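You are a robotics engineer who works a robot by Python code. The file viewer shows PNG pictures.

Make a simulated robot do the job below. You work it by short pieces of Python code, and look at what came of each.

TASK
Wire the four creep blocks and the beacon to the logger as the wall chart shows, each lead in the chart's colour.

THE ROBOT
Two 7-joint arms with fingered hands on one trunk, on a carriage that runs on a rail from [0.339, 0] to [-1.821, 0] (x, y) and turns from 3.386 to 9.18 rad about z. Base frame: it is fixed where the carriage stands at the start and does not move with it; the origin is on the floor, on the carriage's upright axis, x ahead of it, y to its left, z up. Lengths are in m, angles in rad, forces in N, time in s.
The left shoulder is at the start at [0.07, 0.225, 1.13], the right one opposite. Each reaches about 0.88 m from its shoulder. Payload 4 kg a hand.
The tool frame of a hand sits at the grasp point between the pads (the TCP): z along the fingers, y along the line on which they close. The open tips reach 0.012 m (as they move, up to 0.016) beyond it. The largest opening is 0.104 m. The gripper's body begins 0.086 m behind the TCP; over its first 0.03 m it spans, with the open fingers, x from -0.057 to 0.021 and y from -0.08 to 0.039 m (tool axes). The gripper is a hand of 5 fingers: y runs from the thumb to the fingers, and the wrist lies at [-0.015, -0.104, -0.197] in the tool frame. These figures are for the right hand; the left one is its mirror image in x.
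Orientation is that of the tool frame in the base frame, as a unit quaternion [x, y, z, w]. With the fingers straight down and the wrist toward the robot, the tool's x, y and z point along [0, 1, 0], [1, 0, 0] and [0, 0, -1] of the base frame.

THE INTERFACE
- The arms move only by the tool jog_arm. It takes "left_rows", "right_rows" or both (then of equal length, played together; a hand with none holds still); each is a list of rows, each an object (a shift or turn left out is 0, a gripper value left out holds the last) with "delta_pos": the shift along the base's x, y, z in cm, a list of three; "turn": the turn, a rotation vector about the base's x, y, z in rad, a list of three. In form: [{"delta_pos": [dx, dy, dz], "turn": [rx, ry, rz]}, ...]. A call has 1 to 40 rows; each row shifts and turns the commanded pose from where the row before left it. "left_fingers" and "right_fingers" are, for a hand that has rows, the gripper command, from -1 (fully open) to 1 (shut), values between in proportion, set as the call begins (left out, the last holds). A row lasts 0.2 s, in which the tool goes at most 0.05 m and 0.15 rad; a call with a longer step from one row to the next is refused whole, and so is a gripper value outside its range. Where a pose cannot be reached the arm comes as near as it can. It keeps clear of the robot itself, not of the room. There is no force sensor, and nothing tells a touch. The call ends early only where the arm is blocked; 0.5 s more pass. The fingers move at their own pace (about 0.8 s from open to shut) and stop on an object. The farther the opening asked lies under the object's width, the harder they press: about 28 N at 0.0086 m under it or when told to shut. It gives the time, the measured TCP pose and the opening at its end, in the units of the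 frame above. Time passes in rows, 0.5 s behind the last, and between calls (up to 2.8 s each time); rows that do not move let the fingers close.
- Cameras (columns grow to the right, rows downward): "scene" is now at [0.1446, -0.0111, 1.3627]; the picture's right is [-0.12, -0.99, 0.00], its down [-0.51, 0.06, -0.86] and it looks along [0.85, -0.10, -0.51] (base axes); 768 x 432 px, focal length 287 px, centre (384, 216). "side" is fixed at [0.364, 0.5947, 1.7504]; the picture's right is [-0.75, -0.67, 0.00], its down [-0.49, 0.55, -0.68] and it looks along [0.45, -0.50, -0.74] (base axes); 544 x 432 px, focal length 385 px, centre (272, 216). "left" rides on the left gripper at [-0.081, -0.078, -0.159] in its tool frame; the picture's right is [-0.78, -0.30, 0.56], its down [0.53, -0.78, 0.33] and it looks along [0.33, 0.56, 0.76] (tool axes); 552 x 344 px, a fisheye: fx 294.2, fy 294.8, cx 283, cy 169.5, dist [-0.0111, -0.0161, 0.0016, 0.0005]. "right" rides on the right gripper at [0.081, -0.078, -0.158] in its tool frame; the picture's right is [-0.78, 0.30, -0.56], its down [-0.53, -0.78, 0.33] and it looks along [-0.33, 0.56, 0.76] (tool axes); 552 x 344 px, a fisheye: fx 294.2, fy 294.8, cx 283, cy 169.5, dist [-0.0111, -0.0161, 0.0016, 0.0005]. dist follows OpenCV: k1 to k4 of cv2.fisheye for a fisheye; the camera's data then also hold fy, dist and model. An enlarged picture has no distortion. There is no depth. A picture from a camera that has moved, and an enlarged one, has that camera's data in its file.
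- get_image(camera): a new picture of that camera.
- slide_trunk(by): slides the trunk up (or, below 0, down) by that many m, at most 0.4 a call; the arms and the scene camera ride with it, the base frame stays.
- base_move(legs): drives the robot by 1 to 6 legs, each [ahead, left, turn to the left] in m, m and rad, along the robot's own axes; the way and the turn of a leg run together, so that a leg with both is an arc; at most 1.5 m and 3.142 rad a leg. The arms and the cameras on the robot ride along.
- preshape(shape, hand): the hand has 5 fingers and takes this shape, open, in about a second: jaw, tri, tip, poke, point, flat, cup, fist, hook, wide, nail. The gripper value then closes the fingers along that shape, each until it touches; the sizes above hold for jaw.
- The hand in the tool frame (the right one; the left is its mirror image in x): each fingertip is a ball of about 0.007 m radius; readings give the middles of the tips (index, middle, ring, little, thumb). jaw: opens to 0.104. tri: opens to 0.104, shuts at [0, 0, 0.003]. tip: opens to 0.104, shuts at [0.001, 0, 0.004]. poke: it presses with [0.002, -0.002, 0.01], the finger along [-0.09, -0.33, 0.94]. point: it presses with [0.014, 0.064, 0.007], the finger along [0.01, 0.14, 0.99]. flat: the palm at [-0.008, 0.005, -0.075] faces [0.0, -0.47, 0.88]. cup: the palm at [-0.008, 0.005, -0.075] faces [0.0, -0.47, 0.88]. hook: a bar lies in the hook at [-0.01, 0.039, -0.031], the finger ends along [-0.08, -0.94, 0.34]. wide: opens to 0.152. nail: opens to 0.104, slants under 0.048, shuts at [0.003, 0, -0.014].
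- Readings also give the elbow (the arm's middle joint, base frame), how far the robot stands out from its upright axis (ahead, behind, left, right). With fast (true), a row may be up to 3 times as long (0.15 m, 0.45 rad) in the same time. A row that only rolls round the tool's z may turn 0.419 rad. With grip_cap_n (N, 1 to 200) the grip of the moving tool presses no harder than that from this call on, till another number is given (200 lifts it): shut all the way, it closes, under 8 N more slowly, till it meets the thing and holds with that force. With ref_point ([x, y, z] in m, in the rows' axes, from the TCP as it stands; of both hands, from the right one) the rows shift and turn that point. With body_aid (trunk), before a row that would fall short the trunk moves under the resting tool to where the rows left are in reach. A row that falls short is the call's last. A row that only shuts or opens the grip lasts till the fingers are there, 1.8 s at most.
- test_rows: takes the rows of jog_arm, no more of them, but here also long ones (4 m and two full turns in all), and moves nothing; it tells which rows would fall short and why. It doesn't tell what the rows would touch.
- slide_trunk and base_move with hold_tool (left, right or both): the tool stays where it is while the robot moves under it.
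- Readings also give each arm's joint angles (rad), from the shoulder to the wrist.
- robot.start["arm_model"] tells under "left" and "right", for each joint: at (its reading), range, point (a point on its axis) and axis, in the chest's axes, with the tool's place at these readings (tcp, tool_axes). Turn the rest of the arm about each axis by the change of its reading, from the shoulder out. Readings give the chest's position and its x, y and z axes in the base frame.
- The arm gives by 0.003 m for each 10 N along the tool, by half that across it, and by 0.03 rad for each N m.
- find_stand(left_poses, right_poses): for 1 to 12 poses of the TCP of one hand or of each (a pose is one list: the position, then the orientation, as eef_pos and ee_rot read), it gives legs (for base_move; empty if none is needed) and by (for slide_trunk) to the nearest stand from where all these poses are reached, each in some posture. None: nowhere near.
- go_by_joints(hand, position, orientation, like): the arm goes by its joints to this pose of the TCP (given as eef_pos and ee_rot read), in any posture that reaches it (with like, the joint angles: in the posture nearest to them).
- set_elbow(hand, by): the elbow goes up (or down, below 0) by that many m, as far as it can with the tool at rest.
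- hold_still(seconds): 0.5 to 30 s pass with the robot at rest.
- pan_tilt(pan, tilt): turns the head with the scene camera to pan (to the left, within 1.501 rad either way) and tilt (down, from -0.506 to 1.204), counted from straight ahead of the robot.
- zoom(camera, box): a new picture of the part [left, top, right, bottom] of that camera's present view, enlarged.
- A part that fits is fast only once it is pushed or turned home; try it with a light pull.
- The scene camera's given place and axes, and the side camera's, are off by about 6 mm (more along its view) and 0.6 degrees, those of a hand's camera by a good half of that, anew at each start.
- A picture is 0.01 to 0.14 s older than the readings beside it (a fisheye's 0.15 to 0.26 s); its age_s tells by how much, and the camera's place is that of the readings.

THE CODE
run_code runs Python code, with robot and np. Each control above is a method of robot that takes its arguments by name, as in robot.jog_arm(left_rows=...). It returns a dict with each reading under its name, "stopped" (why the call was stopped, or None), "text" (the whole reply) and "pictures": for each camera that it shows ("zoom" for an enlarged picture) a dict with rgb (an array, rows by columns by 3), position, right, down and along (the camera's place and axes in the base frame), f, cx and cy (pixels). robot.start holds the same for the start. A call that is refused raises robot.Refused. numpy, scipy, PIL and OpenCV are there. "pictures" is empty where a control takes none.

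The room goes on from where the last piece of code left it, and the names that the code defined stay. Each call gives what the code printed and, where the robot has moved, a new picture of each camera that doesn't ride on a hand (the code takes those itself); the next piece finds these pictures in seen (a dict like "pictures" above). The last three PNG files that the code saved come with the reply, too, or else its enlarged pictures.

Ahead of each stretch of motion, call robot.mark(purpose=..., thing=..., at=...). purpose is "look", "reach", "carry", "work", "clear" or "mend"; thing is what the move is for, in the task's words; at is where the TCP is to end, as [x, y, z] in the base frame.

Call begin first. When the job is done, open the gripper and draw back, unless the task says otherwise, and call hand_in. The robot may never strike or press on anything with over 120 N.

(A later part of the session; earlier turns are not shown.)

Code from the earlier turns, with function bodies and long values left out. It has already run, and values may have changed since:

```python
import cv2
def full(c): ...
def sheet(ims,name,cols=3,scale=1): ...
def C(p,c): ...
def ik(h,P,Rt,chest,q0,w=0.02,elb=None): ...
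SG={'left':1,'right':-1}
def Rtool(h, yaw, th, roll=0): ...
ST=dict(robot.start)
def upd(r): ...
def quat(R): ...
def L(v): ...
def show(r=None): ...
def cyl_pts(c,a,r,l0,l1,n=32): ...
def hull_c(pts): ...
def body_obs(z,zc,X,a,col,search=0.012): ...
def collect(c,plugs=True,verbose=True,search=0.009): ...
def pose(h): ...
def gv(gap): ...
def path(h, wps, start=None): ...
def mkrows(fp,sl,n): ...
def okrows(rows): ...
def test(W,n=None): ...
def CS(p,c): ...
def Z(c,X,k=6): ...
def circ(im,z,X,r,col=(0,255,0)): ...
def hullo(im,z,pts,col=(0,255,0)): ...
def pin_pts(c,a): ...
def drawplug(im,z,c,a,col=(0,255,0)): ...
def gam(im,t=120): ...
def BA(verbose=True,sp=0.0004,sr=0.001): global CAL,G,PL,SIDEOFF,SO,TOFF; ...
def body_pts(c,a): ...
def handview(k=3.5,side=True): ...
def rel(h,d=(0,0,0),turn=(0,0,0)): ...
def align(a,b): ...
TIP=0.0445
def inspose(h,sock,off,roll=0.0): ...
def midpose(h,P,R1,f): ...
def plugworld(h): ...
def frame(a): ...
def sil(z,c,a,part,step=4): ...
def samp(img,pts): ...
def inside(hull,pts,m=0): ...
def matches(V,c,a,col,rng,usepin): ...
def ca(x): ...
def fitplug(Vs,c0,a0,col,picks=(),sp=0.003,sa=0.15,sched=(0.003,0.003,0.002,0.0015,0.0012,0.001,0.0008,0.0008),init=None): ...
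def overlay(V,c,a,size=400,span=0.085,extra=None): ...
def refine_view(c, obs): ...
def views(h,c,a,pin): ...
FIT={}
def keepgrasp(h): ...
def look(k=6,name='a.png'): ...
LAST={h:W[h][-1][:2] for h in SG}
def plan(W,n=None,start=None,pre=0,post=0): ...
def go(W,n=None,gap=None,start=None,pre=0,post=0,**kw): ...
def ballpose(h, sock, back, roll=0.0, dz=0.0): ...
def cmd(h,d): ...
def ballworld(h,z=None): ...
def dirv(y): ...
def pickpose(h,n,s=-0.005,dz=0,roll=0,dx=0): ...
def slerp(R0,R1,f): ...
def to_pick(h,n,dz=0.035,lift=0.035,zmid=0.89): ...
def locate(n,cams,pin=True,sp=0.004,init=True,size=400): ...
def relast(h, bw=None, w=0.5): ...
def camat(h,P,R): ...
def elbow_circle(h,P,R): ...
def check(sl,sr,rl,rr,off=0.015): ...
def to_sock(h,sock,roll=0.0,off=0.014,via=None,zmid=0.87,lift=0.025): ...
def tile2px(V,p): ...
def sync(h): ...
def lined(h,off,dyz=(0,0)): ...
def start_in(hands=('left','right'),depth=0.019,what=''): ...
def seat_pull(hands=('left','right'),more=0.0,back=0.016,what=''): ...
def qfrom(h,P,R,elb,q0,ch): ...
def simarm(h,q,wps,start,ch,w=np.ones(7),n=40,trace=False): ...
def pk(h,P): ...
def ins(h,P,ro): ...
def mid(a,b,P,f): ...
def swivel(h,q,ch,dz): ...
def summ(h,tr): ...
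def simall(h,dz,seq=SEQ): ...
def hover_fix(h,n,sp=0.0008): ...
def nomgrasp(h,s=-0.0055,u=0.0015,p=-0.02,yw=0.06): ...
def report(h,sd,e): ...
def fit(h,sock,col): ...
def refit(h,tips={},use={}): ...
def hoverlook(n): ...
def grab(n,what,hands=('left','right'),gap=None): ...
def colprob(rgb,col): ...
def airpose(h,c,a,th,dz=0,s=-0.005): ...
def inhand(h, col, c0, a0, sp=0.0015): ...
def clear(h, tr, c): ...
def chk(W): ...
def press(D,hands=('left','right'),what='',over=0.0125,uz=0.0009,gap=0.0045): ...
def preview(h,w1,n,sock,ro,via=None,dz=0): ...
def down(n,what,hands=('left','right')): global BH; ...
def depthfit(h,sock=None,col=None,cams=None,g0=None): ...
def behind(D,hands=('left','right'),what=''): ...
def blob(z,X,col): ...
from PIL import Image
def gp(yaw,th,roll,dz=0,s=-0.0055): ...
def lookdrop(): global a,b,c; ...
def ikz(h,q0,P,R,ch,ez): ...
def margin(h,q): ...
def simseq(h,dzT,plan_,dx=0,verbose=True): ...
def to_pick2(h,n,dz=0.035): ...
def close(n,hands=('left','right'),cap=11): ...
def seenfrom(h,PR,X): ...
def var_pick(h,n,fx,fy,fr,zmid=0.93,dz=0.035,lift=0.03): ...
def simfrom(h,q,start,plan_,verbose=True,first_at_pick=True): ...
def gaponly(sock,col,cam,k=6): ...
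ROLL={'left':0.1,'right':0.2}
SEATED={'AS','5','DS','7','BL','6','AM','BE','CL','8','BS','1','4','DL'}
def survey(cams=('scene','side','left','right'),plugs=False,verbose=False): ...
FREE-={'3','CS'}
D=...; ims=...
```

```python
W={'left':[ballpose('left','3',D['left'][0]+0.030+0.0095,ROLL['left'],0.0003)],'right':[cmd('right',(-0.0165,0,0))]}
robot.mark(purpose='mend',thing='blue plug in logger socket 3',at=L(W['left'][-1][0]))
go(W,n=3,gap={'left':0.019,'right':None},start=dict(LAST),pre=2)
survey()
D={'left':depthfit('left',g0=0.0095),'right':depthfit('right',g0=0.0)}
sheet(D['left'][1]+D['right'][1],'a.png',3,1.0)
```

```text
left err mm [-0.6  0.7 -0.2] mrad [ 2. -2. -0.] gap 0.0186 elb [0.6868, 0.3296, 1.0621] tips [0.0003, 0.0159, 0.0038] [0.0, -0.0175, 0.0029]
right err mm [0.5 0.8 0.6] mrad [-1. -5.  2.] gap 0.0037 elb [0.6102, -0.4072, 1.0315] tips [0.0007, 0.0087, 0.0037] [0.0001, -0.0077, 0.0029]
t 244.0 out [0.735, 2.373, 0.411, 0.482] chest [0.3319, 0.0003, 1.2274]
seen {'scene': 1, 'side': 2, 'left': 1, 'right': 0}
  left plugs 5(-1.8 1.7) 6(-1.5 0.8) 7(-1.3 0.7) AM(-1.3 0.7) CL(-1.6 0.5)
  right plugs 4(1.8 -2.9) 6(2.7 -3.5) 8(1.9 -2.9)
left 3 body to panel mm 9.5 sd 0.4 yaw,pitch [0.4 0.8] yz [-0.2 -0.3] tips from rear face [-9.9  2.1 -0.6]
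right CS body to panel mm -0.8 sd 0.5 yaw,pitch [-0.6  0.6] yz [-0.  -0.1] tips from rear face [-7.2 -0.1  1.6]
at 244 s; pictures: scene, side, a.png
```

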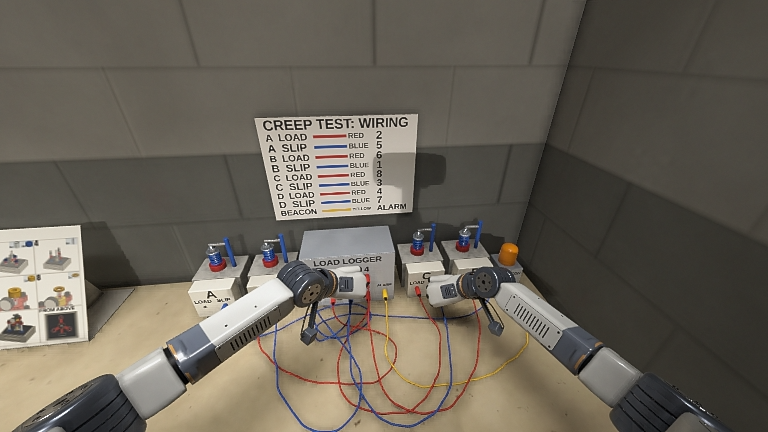

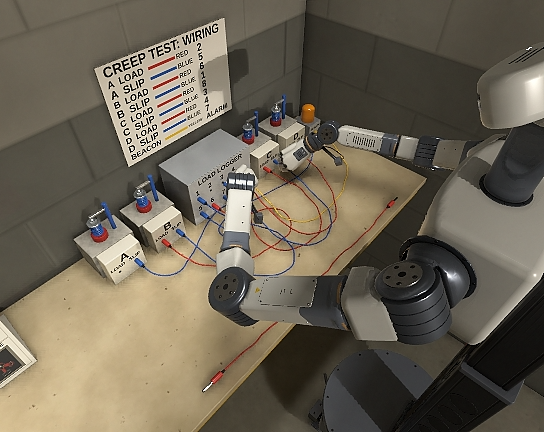

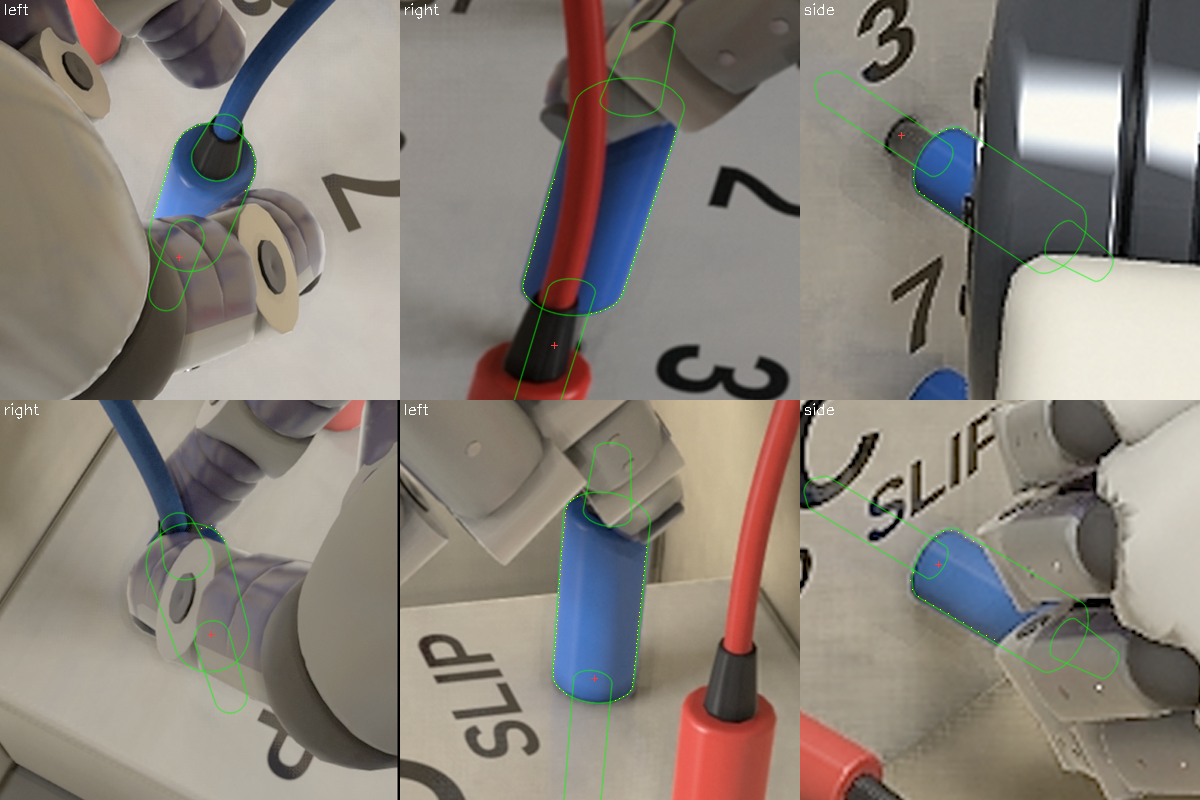

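```python
SEATED|={'CS'}
g,im_,b=D['left'];b=b.copy();b[1]*=1.3
D=press({'left':(g,im_,b)},('left',),what='blue plug home in logger socket 3',uz=-0.0004,gap=0.004);ims=D['left'][1]
if D['left'][0]>0.003: D['left']=depthfit('left',g0=0.002);ims=D['left'][1]
if D['left'][0]<0.0002:
    D=seat_pull(('left',),back=0.0165,what='light pull on blue plug in socket 3');ims=ims+D['left'][1]
sheet(ims,'a.png',3,1.0)
```

```text
left err mm [-11.8  -1.   -0.6] mrad [ 3. 11. -1.] gap 0.0041 elb [0.6902, 0.3115, 1.0679] tips [-0.0021, 0.0053, 0.0024] [-0.004, -0.0117, 0.0025]
t 247.1 out [0.737, 2.373, 0.393, 0.482] chest [0.328, 0.0015, 1.2277]
seen {'scene': 1, 'side': 2, 'left': 1, 'right': 0}
  left plugs 5(-1.2 1.9) 6(-0.9 1.0) 7(-0.8 0.8) AM(-0.8 0.9) CL(-1.3 0.6) CS(-1.3 0.7)
  right plugs 4(1.2 -2.0) 6(2.2 -2.8) 7(1.7 -2.2) 8(1.5 -2.1)
left 3 body to panel mm -0.8 sd 0.6 yaw,pitch [-0.   0.7] yz [-0.2 -0.1] tips from rear face [-1.3 -3.  -0.5]
left err mm [-0.2  2.  -1.9] mrad [-1.  1.  3.] gap 0.0029 elb [0.6866, 0.3191, 1.0629] tips [-0.0013, 0.0074, 0.0036] [-0.0006, -0.0103, 0.0035]
t 248.2 out [0.734, 2.373, 0.401, 0.483] chest [0.3316, -0.0001, 1.2263]
seen {'scene': 1, 'side': 2, 'left': 1, 'right': 0}
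  left plugs 5(0.9 0.2) 6(0.5 -0.7) 7(0.2 -0.7) AM(0.0 -0.8) CL(-0.3 -1.0)
  right plugs 4(1.0 -2.6) 6(1.6 -3.7) 7(1.2 -2.6) 8(0.9 -2.5)
left 3 body to panel mm -0.5 sd 0.5 yaw,pitch [0.3 0.4] yz [-0.4  0.3] tips from rear face [-6.1 -0.2 -1.9]
at 248 s; pictures: scene, side, a.png
```

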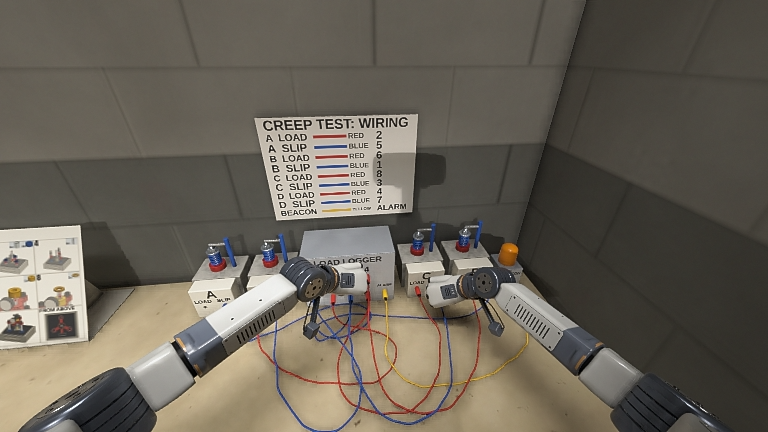

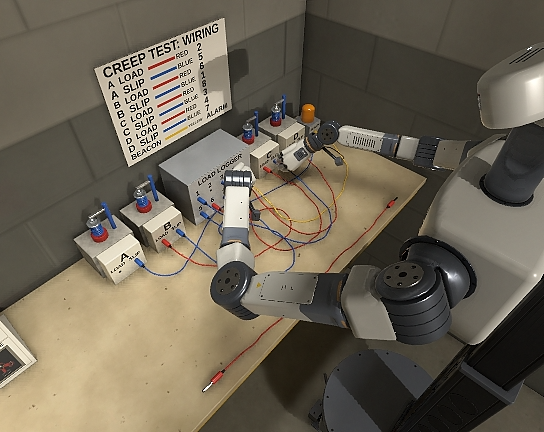

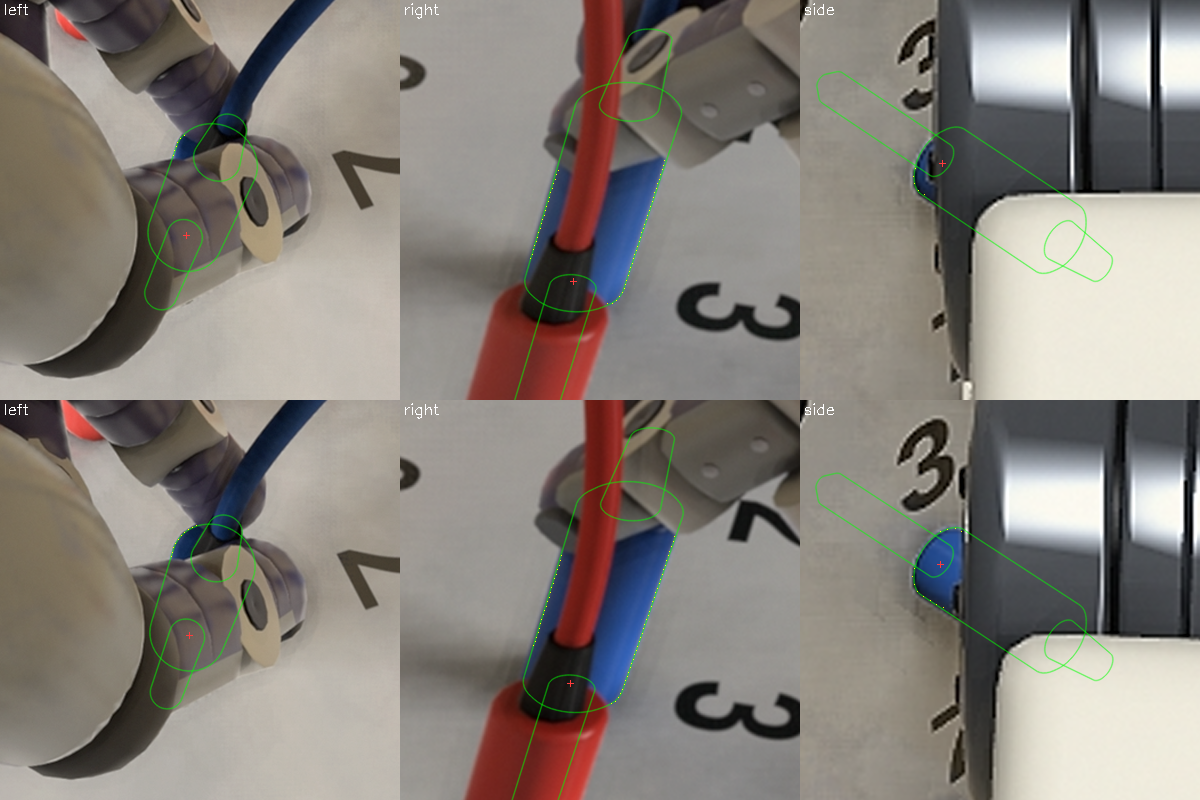

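```python
SEATED|={'3'}
ims=locate('LR4',['side'])+locate('RR4',['side'])
sheet(ims,'a.png',3)
ch=np.array(ST['chest position'])
vR2=[((0.84,-0.2,0.91),0.5),((0.985,0.02,0.93),0.93)]
for h,N,sock,ro,via,zm in [('right','RR4','2',0.0,vR2,0.895),('left','LR4','AL',0.2,None,0.935)]:
  for fx,fy,fr in [(0.5,0.5,0.5),(0.4,0.6,0.55),(0.45,0.55,0.7)]:
    w=var_pick(h,N,fx,fy,fr,zmid=zm,lift=0.035);q,t=simarm(h,ST[h+'_joint angles'],w,LAST[h],ch,trace=True,n=24)
    print(fx,fy,fr,summ(h,t),t[-1,:3])
    simfrom(h,q,w[-1][:2],[('R4',sock,ro,via)])
Wp={'right':var_pick('right','RR4',0.45,0.55,0.55,zmid=0.895,lift=0.035),'left':var_pick('left','LR4',0.45,0.55,0.55,zmid=0.935,lift=0.03)}
test({h:Wp[h]+[pickpose(h,('L' if h=='left' else 'R')+'R4')] for h in SG})
```

```text
LR4 at [0.6823 0.4247 0.8081] moved mm [-0.  -0.9  0. ] yaw 88.6 shifts [-0. -0.]
RR4 at [ 0.6675 -0.3631  0.8081] moved mm [-0.8  2.7 -0. ] yaw -90.9 shifts [-0.  0.]
0.5 0.5 0.5 elb |y|max 0.472 zmin 0.961 x@ 0.31 q4max 2.38 q3 -0.79 q5 -0.59..1.27 q7 -1.70..0.34 q6 -1.57..end -1.57 [ 0.3143 -0.4195  0.9606]
  right R4 2 roll 0.0 y1 0.419 y2 0.441 mg 0.088 j4 cl 0.094 q6 -0.711 q4 1.148 ez 1.030 pz 0.959
0.4 0.6 0.55 elb |y|max 0.455 zmin 0.958 x@ 0.36 q4max 2.37 q3 -0.79 q5 -0.58..1.26 q7 -1.70..0.35 q6 -1.58..end -1.58 [ 0.3175 -0.4237  0.9628]
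  right R4 2 roll 0.0 y1 0.423 y2 0.444 mg 0.088 j4 cl 0.095 q6 -0.707 q4 1.148 ez 1.031 pz 0.961
0.45 0.55 0.7 elb |y|max 0.440 zmin 0.949 x@ 0.42 q4max 2.37 q3 -0.79 q5 -0.57..1.26 q7 -1.69..0.37 q6 -1.60..end -1.60 [ 0.3227 -0.4303  0.9662]
  right R4 2 roll 0.0 y1 0.430 y2 0.449 mg 0.088 j4 cl 0.097 q6 -0.700 q4 1.148 ez 1.033 pz 0.964
0.5 0.5 0.5 elb |y|max 0.543 zmin 1.028 x@ 0.58 q4max 2.39 q3 -1.15 q5 -0.24..0.94 q7 -1.02..0.90 q6 -1.57..end -1.57 [0.4132 0.5428 1.1046]
  left R4 AL roll 0.2 y1 0.542 y2 0.560 mg 0.173 j4 cl 0.116 q6 -0.767 q4 0.823 ez 1.099 pz 1.083
0.4 0.6 0.55 elb |y|max 0.542 zmin 1.036 x@ 0.60 q4max 2.34 q3 -1.15 q5 -0.24..0.94 q7 -1.01..0.89 q6 -1.57..end -1.57 [0.4122 0.5425 1.1038]
  left R4 AL roll 0.2 y1 0.542 y2 0.560 mg 0.173 j4 cl 0.116 q6 -0.769 q4 0.823 ez 1.099 pz 1.083
0.45 0.55 0.7 elb |y|max 0.543 zmin 1.012 x@ 0.57 q4max 2.34 q3 -1.14 q5 -0.24..0.94 q7 -1.01..0.90 q6 -1.63..end -1.57 [0.4128 0.5428 1.1045]
  left R4 AL roll 0.2 y1 0.542 y2 0.560 mg 0.173 j4 cl 0.116 q6 -0.768 q4 0.823 ez 1.099 pz 1.083
every row is in reach
left fingertips at the last pose, as now bent (base frame): [[0.689, 0.417, 0.808], [0.678, 0.384, 0.854], [0.674, 0.389, 0.871], [0.673, 0.393, 0.883], [0.672, 0.418, 0.809]]
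right fingertips at the last pose, as now bent (base frame): [[0.675, -0.359, 0.806], [0.662, -0.328, 0.849], [0.659, -0.334, 0.867], [0.658, -0.337, 0.879], [0.657, -0.359, 0.808]]
at 248 s; pictures: scene, side, a.png
```

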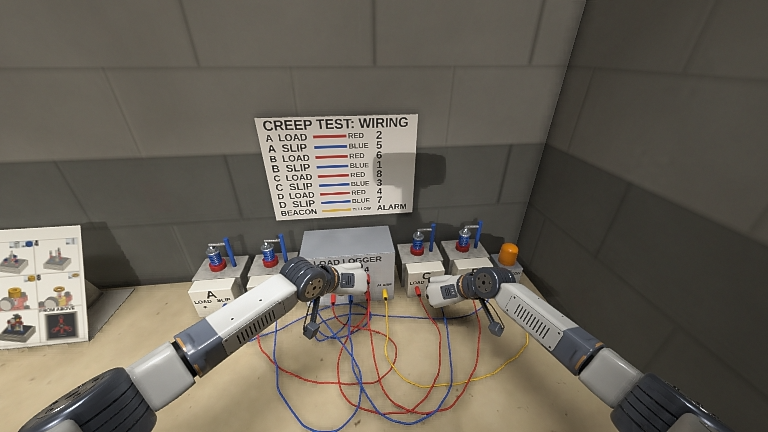

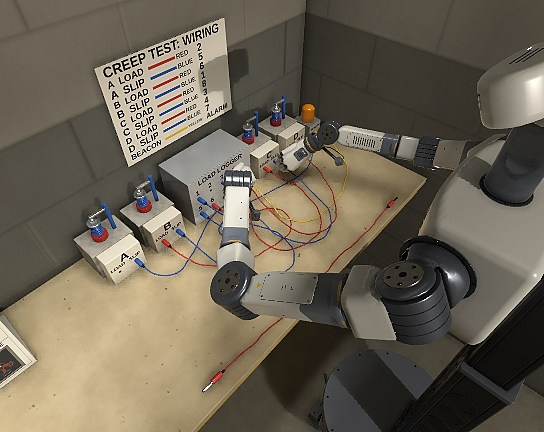

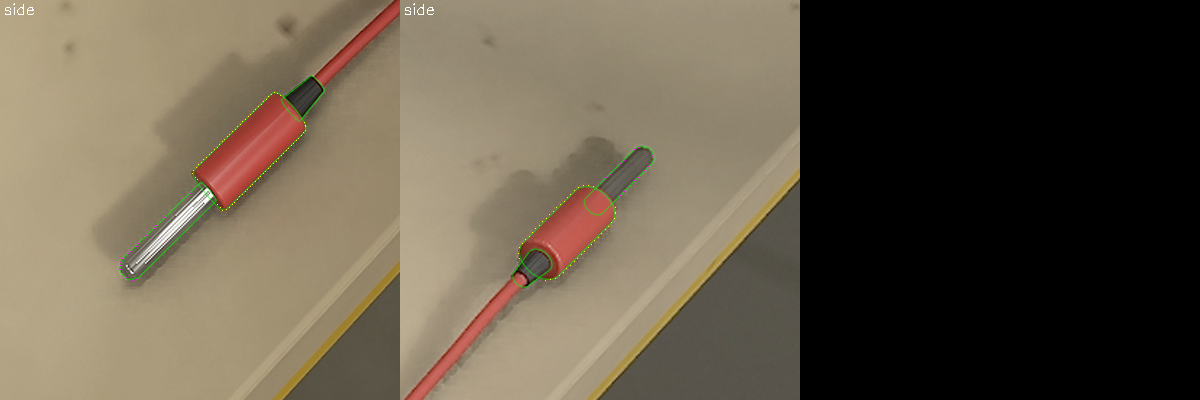

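```python
if chk(Wp):
    robot.mark(purpose='reach',thing='red lead for A LOAD - 2',at=L(Wp['left'][-1][0]))
    r=go(Wp,n=19,gap=0.022,start=dict(LAST),pre=1);print(r['stopped'])
    survey()
    ok=down('R4','red lead for A LOAD - 2');print(ok)
```

```text
right elb |y|max 0.455 zmin 0.956 x@ 0.36 q4max 2.37 q3 -0.79 q5 -0.59..1.27 q7 -1.72..0.33 q6 -1.57..end -1.57 end elb [ 0.3125 -0.4167  0.9593] bench clearance 0.146
left elb |y|max 0.542 zmin 1.027 x@ 0.59 q4max 2.36 q3 -1.15 q5 -0.25..0.94 q7 -1.03..0.89 q6 -1.57..end -1.57 end elb [0.4108 0.5419 1.1023] bench clearance 0.149
right err mm [-1.3  1.4 -0.1] mrad [-1. -1.  2.] gap 0.0206 elb [0.3096, -0.4168, 0.9592] tips [0.0003, 0.0183, 0.0039] [0.0, -0.0189, 0.0032]
left err mm [-1.   0.4 -0.6] mrad [-2. -5. -2.] gap 0.0216 elb [0.4126, 0.5433, 1.1083] tips [0.0001, 0.0182, 0.0044] [0.0008, -0.019, 0.003]
t 253.3 out [0.39, 2.373, 0.619, 0.49] chest [0.3302, -0.001, 1.2256]
None
seen {'scene': 2, 'side': 2, 'left': 1, 'right': 0}
  left plugs 
  right plugs 
LR4 moved [-0.3 -0.6 -0. ] yaw 88.5 shift [ 1.2 -0.5] tips-cmd [-1.8  1.1  1.6] n 102
RR4 moved [-0.7  0.1 -0. ] yaw -90.3 shift [-1.5  0.9] tips-cmd [-1.5 -0.6 -0.1] n 101
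left err mm [ 0.5 -0.4  2.6] mrad [ 7. -9.  1.] gap 0.0222 elb [0.4125, 0.534, 1.0811] tips [0.0001, 0.0182, 0.0044] [0.0009, -0.0193, 0.0038]
right err mm [ 0.9 -0.4  1.8] mrad [-4. -7.  1.] gap 0.021 elb [0.3063, -0.4089, 0.9549] tips [-0.0008, 0.0164, 0.0034] [-0.001, -0.0193, 0.0026]
t 254.6 out [0.392, 2.373, 0.609, 0.485] chest [0.3296, -0.0007, 1.2276]
left tips from plug middle [-4.  -0.2  0.4] n 48
right tips from plug middle [-3.7 -0.   0.3] n 41
True
at 255 s; pictures: scene, side, a.png
```

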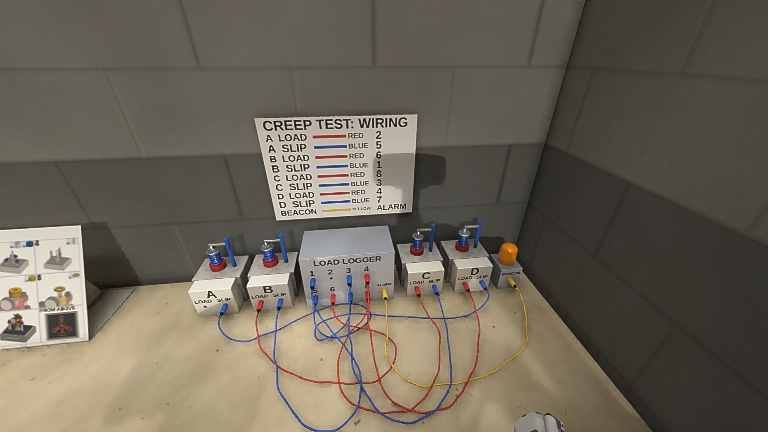

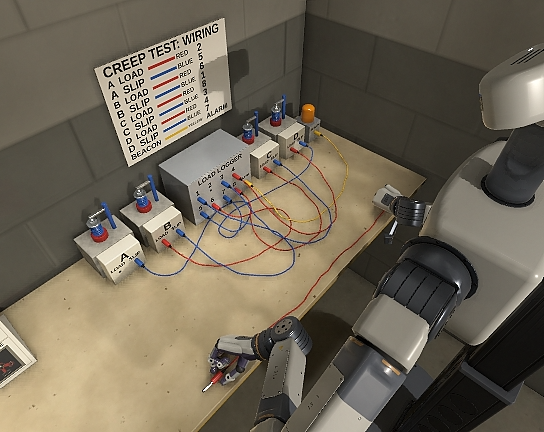

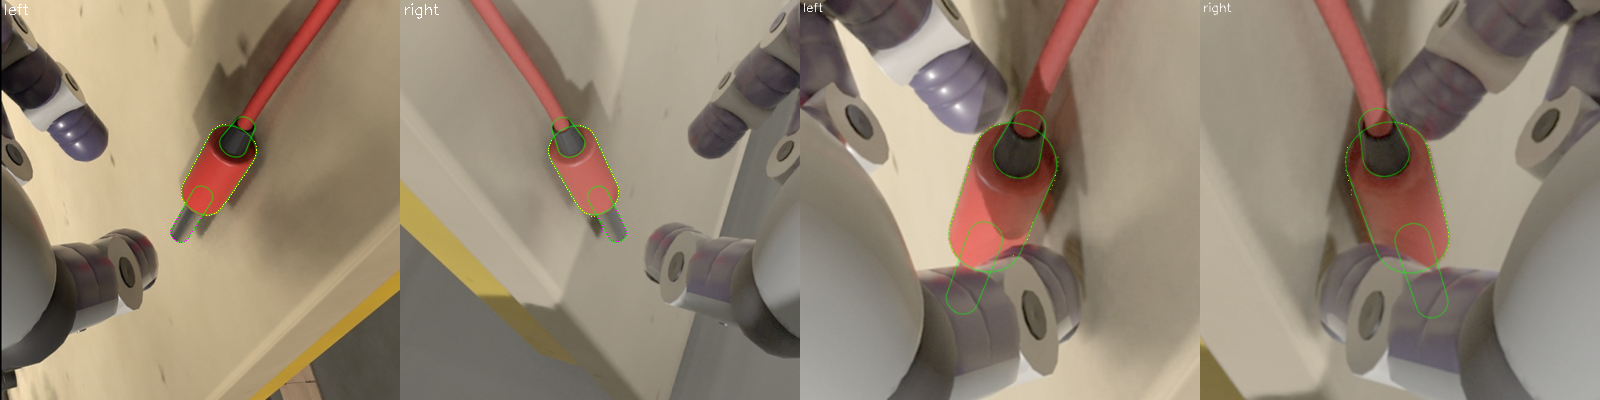

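```python
good=close('R4');print(good)
ROLL={'left':0.2,'right':0.0}
vR2=[((0.83,-0.18,0.905),0.5),((0.985,0.04,0.93),0.93)]
W={'left':to_sock('left','AL',ROLL['left']),'right':to_sock('right','2',ROLL['right'],via=vR2)}
if good and chk(W):
    robot.mark(purpose='carry',thing='red lead to A LOAD and logger socket 2',at=L(W['left'][-1][0]))
    r=go(W,n=21,start=dict(LAST),pre=1);print(r['stopped'])
    survey()
    ims=fit('left','AL','R')+fit('right','2','R')
    sheet(ims,'a.png',4,1.0)
```

```text
left err mm [ 3.4 -1.4  2.7] mrad [  7. -14.  -1.] gap 0.0048 elb [0.4125, 0.5333, 1.0836] tips [-0.0004, 0.0149, 0.0056] [0.0011, -0.0121, 0.0044]
right err mm [2.  0.9 3.1] mrad [ -5. -12.   0.] gap 0.0057 elb [0.3038, -0.411, 0.9572] tips [-0.0005, 0.0149, 0.0052] [0.0006, -0.0122, 0.0032]
t 255.3 out [0.392, 2.373, 0.609, 0.485] chest [0.3302, -0.0003, 1.2266]
left tips from plug middle [-3.5 -0.2  0.5] n 30
right tips from plug middle [-3.4  1.   0.5] n 41
True
left elb |y|max 0.560 zmin 1.083 x@ 0.41 q4max 2.33 q3 -1.29 q5 -0.31..2.03 q7 -2.32..0.91 q6 -1.56..end -0.78 end elb [0.589  0.4777 1.0988] bench clearance 0.120
right elb |y|max 0.435 zmin 0.939 x@ 0.45 q4max 2.42 q3 -0.93 q5 -0.63..0.82 q7 -1.10..0.39 q6 -1.53..end -0.77 end elb [ 0.666  -0.267   1.0178] bench clearance 0.085
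left err mm [ 0.3 -2.5 -2.5] mrad [-8. -4.  5.] gap 0.0002 elb [0.5883, 0.4778, 1.098] tips [-0.0025, 0.0041, 0.004] [-0.0002, -0.005, 0.0018]
right err mm [ 0.1  2.  -0.7] mrad [-0.  1. -4.] gap 0.0058 elb [0.6695, -0.2632, 1.0195] tips [0.0008, 0.0116, 0.0055] [0.0006, -0.0122, 0.0032]
t 260.2 out [0.708, 2.373, 0.555, 0.34] chest [0.3307, -0.0002, 1.2265]
None
seen {'scene': 1, 'side': 2, 'left': 0, 'right': 1}
  left plugs 1(-1.8 -1.4) 5(-2.1 -1.0) BS(-2.3 -1.4)
  right plugs 3(1.7 -0.7) 5(2.1 -1.1) 7(1.7 -1.6) 8(1.8 -2.1) AS(2.4 -1.3) BL(1.5 -1.2) BS(2.0 -1.2)
left AL tip-socket mm [-14.2  -1.6  -1.4] sd [1.8 3.6 1.3] yaw,pitch deg [0.6 0.2] shifts [-0.  0.  0. -0.  0.  0.  0.  0.] q6 -0.778
right 2 tip-socket mm [-11.1  -1.2  -3.2] sd [0.4 1.1 0.3] yaw,pitch deg [-3.9 -1.2] shifts [ 0.1  0.1  0.1 -0.   0.   0.   0.   0. ] q6 -0.777
at 260 s; pictures: scene, side, a.png
```

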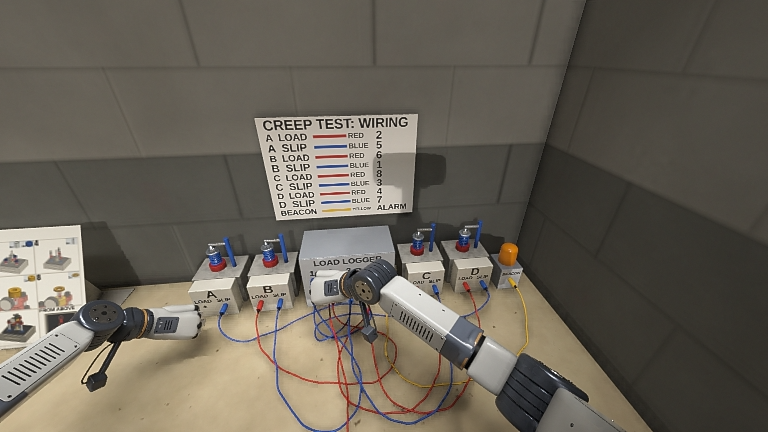

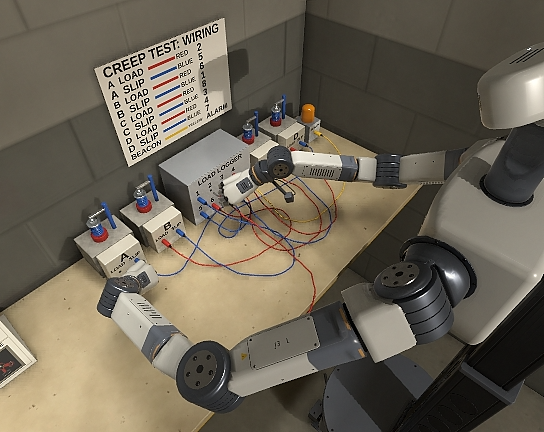

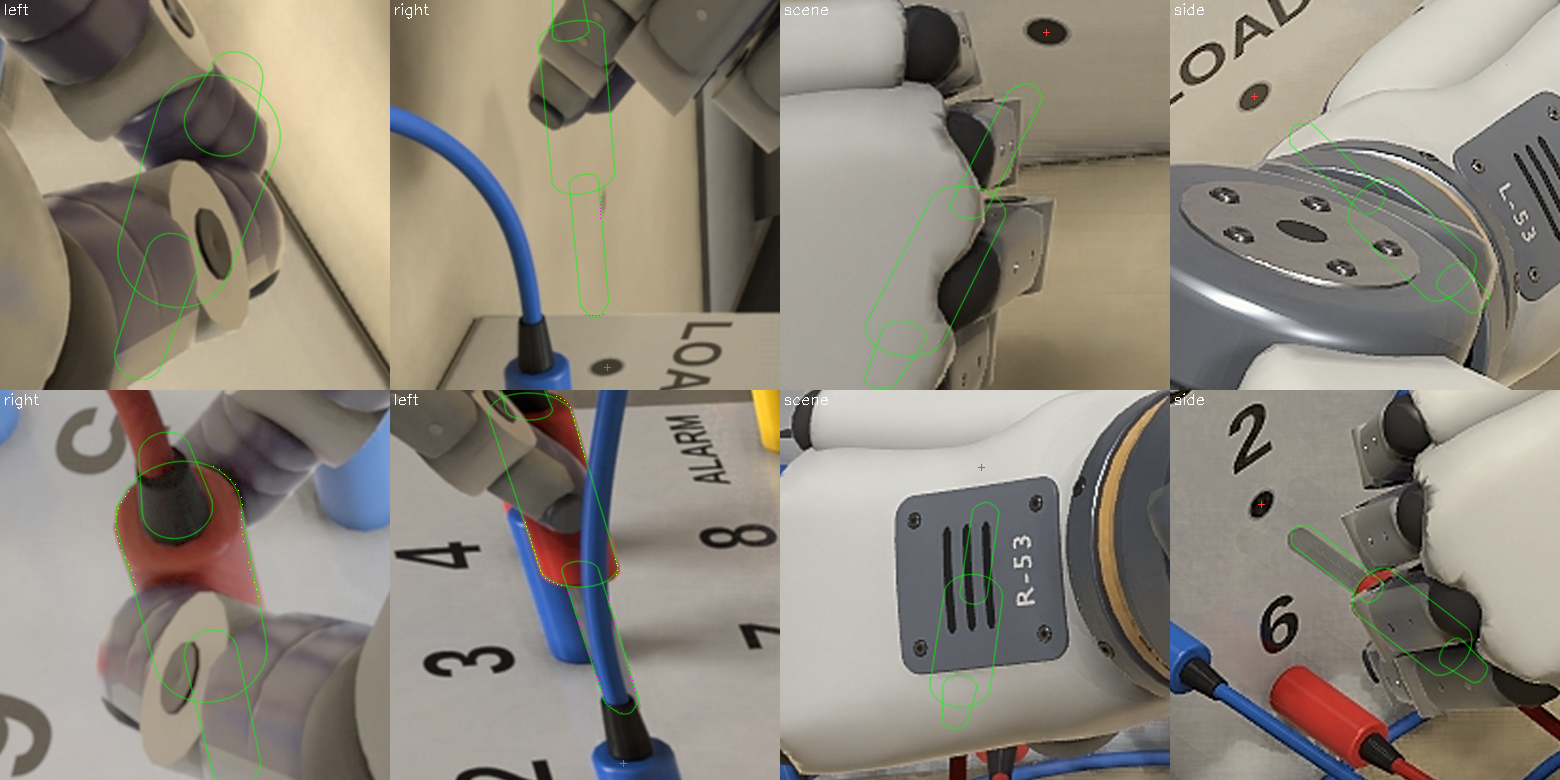

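```python
z=robot.zoom(camera='side',box=[180,240,400,415])['pictures']['zoom']
z2=robot.zoom(camera='scene',box=[100,280,420,432])['pictures']['zoom']
sheet([gam(z['rgb']),gam(z2['rgb']),gam(full('left')['rgb']),gam(full('right')['rgb'])],'a.png',2,1.0)
```

```text
at 260 s; pictures: a.png
```

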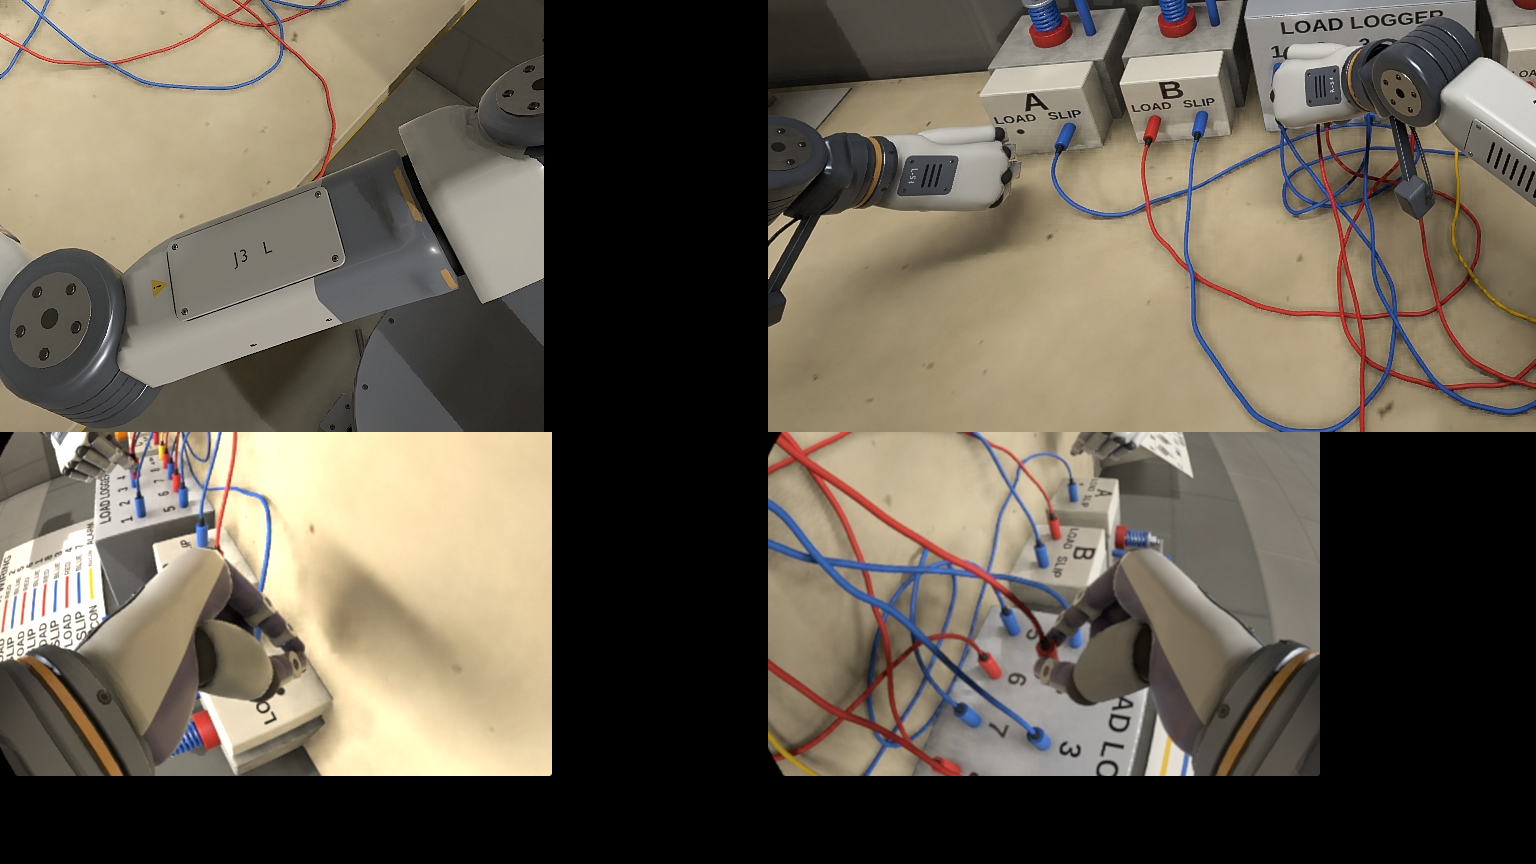

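```python
o=FIT['right'][0]+FIT['right'][1]*TIP
i2=refit('right',use={'side':0.02})
print(np.round((FIT['right'][0]+FIT['right'][1]*TIP-o)*1000,1))
sheet([i2[0],i2[1],i2[3]],'a.png',3,1.25)
```

```text
right 2 tip-socket mm [-11.1   0.1  -3.2] sd [0.3 0.5 0.3] yaw,pitch deg [-2.6 -1.2] shifts [ 0.1  0.1  0.1 -0.   0.   0.   0.   0. ] q6 -0.777
[ 0.   1.2 -0. ]
at 260 s; pictures: a.png
```

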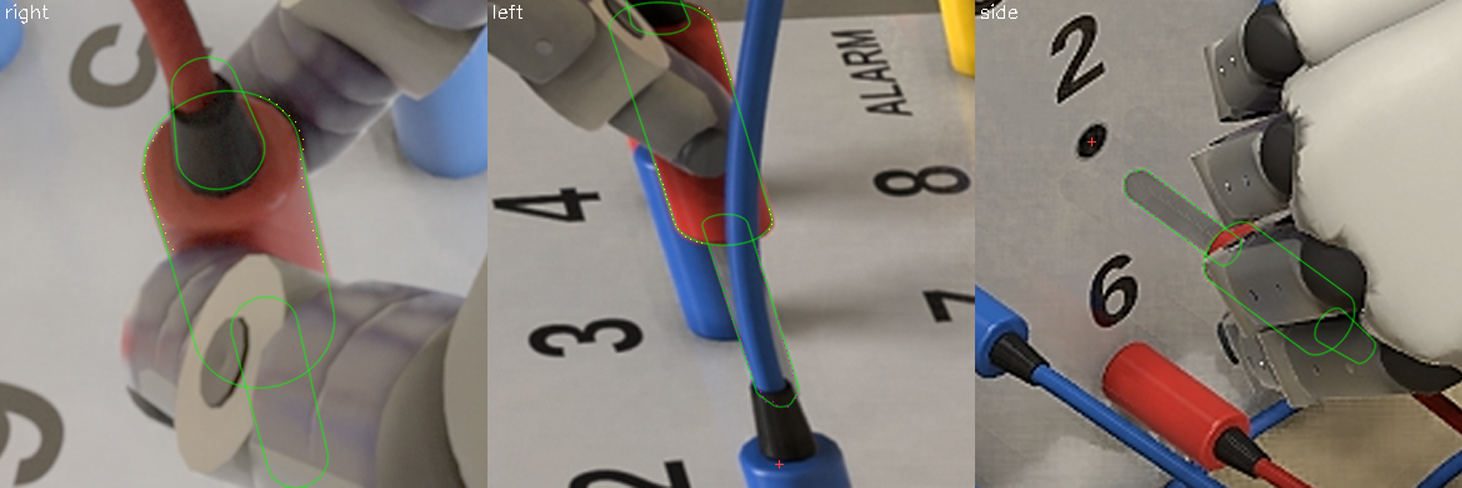

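```python
D=start_in(('right',),depth=0.015,what='red plug into logger socket 2');ims=list(D['right'][1])
FREE-={'2'}
g,_,b=D['right']
if 0.012<g<0.0200 and 0.006<b[0]<0.017 and abs(ST['right_fingertips'][0][1]-ST['right_fingertips'][4][1])>0.021:
    D=behind(D,('right',),what='red plug in logger socket 2');ims+=D['right'][1]
sheet(ims,'a.png',3,1.0)
```

```text
right err mm [-2.3 -0.5 -0.6] mrad [ 0.  0. -1.] gap 0.0081 elb [0.6789, -0.2563, 1.0305] tips [0.0008, 0.0116, 0.0055] [0.0007, -0.0111, 0.003]
t 262.7 out [0.732, 2.373, 0.554, 0.335] chest [0.3304, -0.0003, 1.2265]
seen {'scene': 1, 'side': 1, 'left': 0, 'right': 1}
  left plugs 1(-2.1 1.7) 5(-2.3 1.7) 6(-2.0 1.3) BS(-2.2 1.3)
  right plugs 5(2.2 -0.7) 7(1.9 -1.3) 8(2.5 -1.8) AS(2.4 -0.8) BL(1.6 -0.8)
right 2 body to panel mm 18.5 sd 0.4 yaw,pitch [0.3 0.3] yz [-0.8 -0.3] tips from rear face [10.4 -0.9  2.7]
right err mm [-1.6 -1.9  0.2] mrad [-2. -3. -1.] gap 0.0193 elb [0.6632, -0.2653, 1.015] tips [-0.0003, 0.0166, 0.0039] [0.0, -0.0177, 0.0036]
t 265.0 out [0.712, 2.373, 0.554, 0.34] chest [0.3312, -0.0003, 1.2265]
seen {'scene': 1, 'side': 1, 'left': 0, 'right': 1}
  left plugs 1(-1.8 1.2) 5(-1.9 1.4) BS(-1.9 1.0)
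  right plugs 7(1.5 -1.2) 8(1.1 -0.9) AS(2.6 -1.0) BL(1.8 -1.1) BS(2.3 -1.1)
right 2 body to panel mm 17.9 sd 0.4 yaw,pitch [0.2 1.2] yz [-0.4 -0.6] tips from rear face [-9.8 -1.3  1.4]
at 265 s; pictures: scene, side, a.png
```

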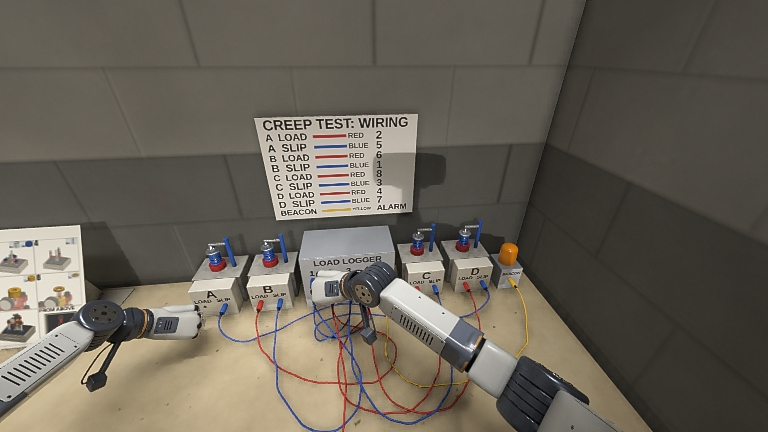

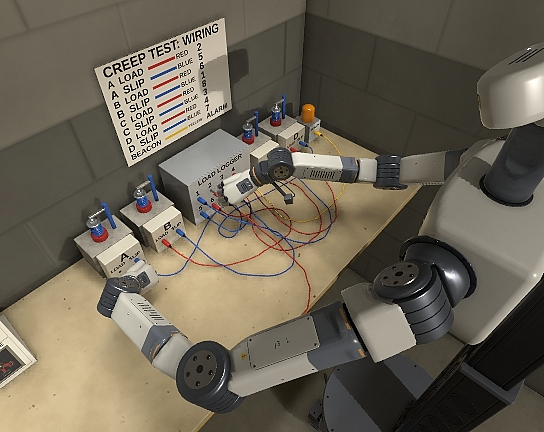

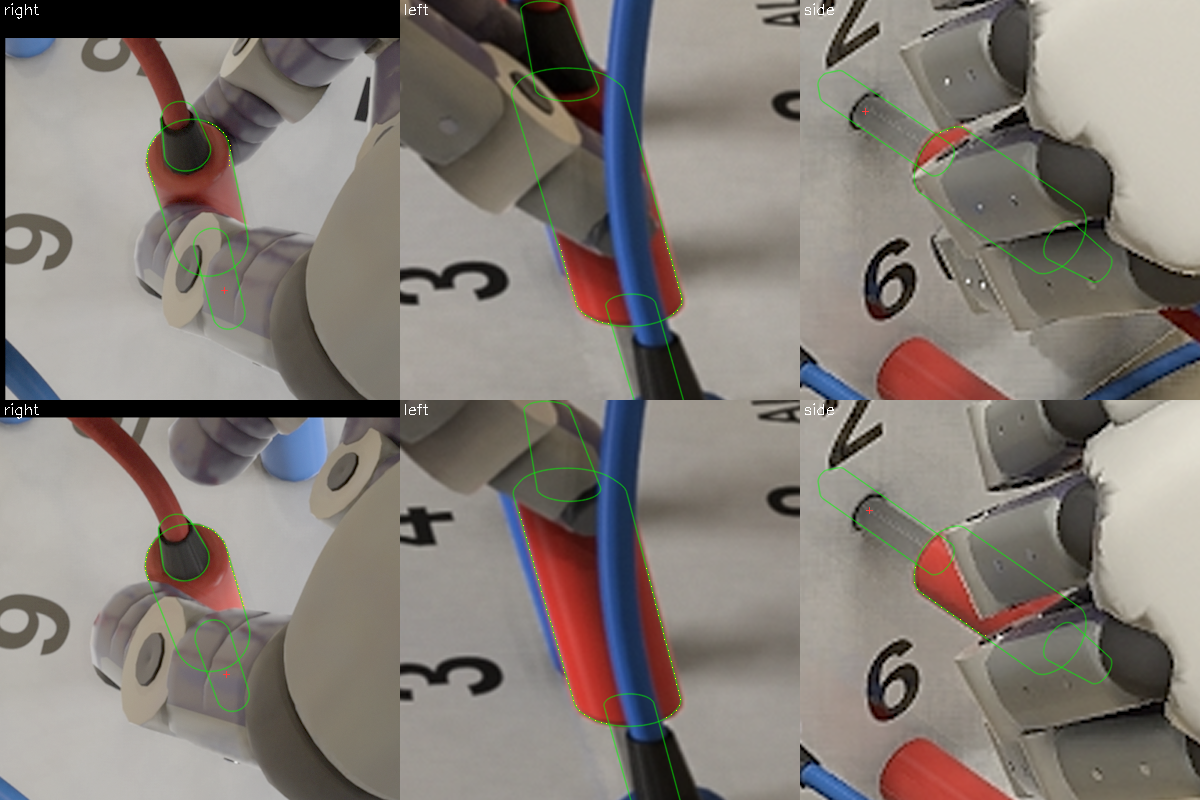

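```python
D=press(D,('right',),what='red plug home in logger socket 2',uz=0.0005,gap=0.004);ims=list(D['right'][1])
if D['right'][0]>0.003: D['right']=depthfit('right',g0=0.002);ims=list(D['right'][1])
if D['right'][0]<0.0002:
    D=seat_pull(('right',),back=0.0165,what='light pull on red plug in socket 2');ims+=D['right'][1]
sheet(ims,'a.png',3,1.0)
```

```text
right err mm [-11.3   1.8   3.4] mrad [0. 2. 4.] gap 0.005 elb [0.6778, -0.2394, 1.0324] tips [0.0024, 0.0064, 0.0032] [0.0042, -0.0106, 0.003]
t 268.1 out [0.737, 2.373, 0.554, 0.322] chest [0.3265, -0.0001, 1.2268]
seen {'scene': 1, 'side': 1, 'left': 1, 'right': 1}
  left plugs 1(-1.0 -0.2) 5(-1.3 0.0) 6(-0.7 -0.2) BS(-1.5 -0.7)
  right plugs 6(0.1 -2.2) 7(0.0 -2.4) AS(0.4 -2.8) BL(-0.2 -2.4) BS(0.4 -2.3)
right 2 body to panel mm -1.1 sd 0.9 yaw,pitch [-0.1  0.7] yz [-0.  -0.5] tips from rear face [-1.5  2.2  2.2]
right err mm [-2.  -1.4 -0.1] mrad [-2. -3. -1.] gap 0.0045 elb [0.6756, -0.2558, 1.0274] tips [0.0006, 0.0087, 0.0041] [-0.0004, -0.01, 0.0026]
t 269.2 out [0.732, 2.373, 0.554, 0.33] chest [0.3318, -0.0005, 1.2272]
seen {'scene': 1, 'side': 1, 'left': 0, 'right': 1}
  left plugs 1(-3.2 -1.4) 5(-3.2 -1.1) BS(-3.0 -1.1)
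  right plugs 7(0.3 -1.8) AS(1.2 -2.7) BL(0.5 -2.1) BS(1.0 -2.1)
right 2 body to panel mm -0.8 sd 0.6 yaw,pitch [-0.2  1. ] yz [-0.1 -0.3] tips from rear face [-6.9 -0.8  0.3]
at 269 s; pictures: scene, side, a.png
```

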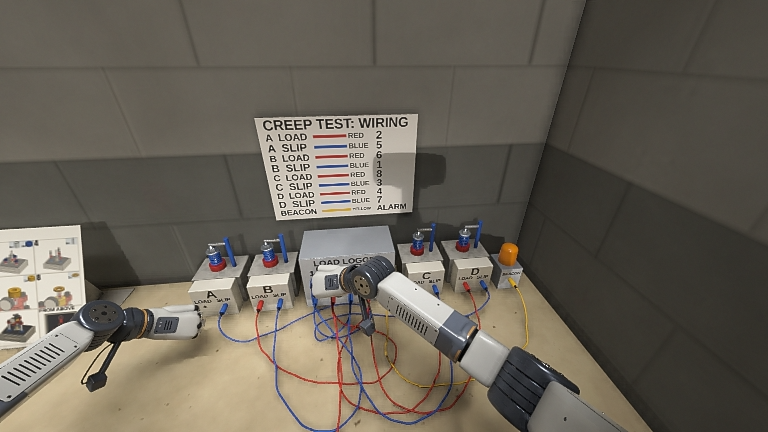

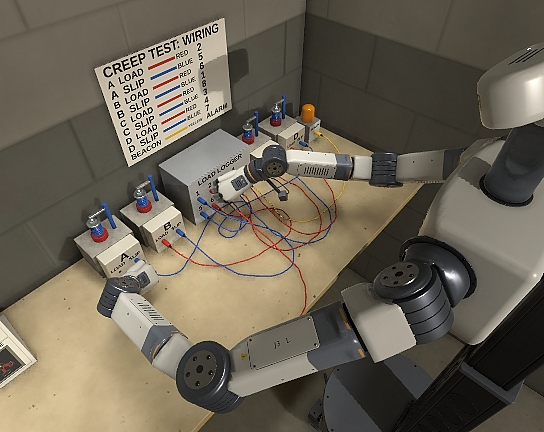

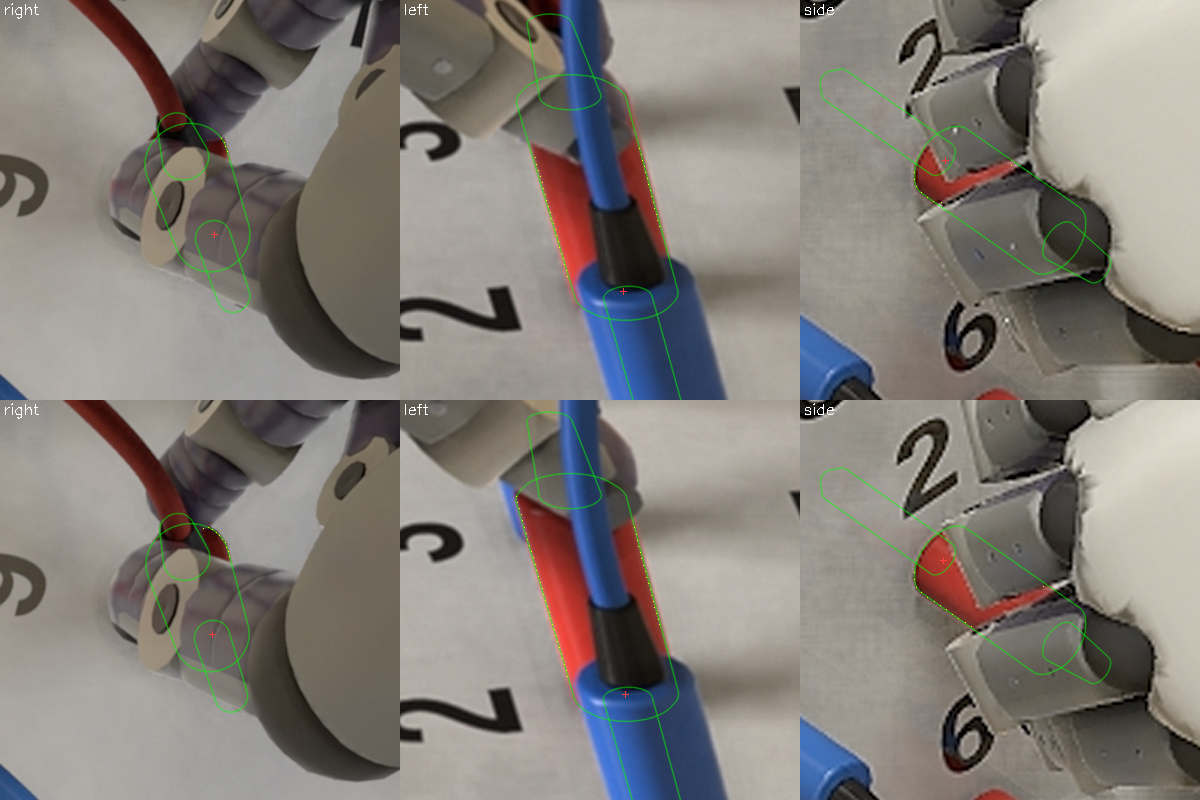

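```python
SEATED|={'2'}
robot.mark(purpose='look',thing='loose red plug for A LOAD',at=L(LAST['left'][0]))
r=robot.pan_tilt(pan=0.35,tilt=0.88);upd(r);print(r['stopped'])
Image.fromarray(cv2.resize(gam(full('scene')['rgb']),None,fx=2,fy=2,interpolation=cv2.INTER_CUBIC)).save('b.png')
```

```text
None
at 270 s; pictures: scene, side, b.png
```

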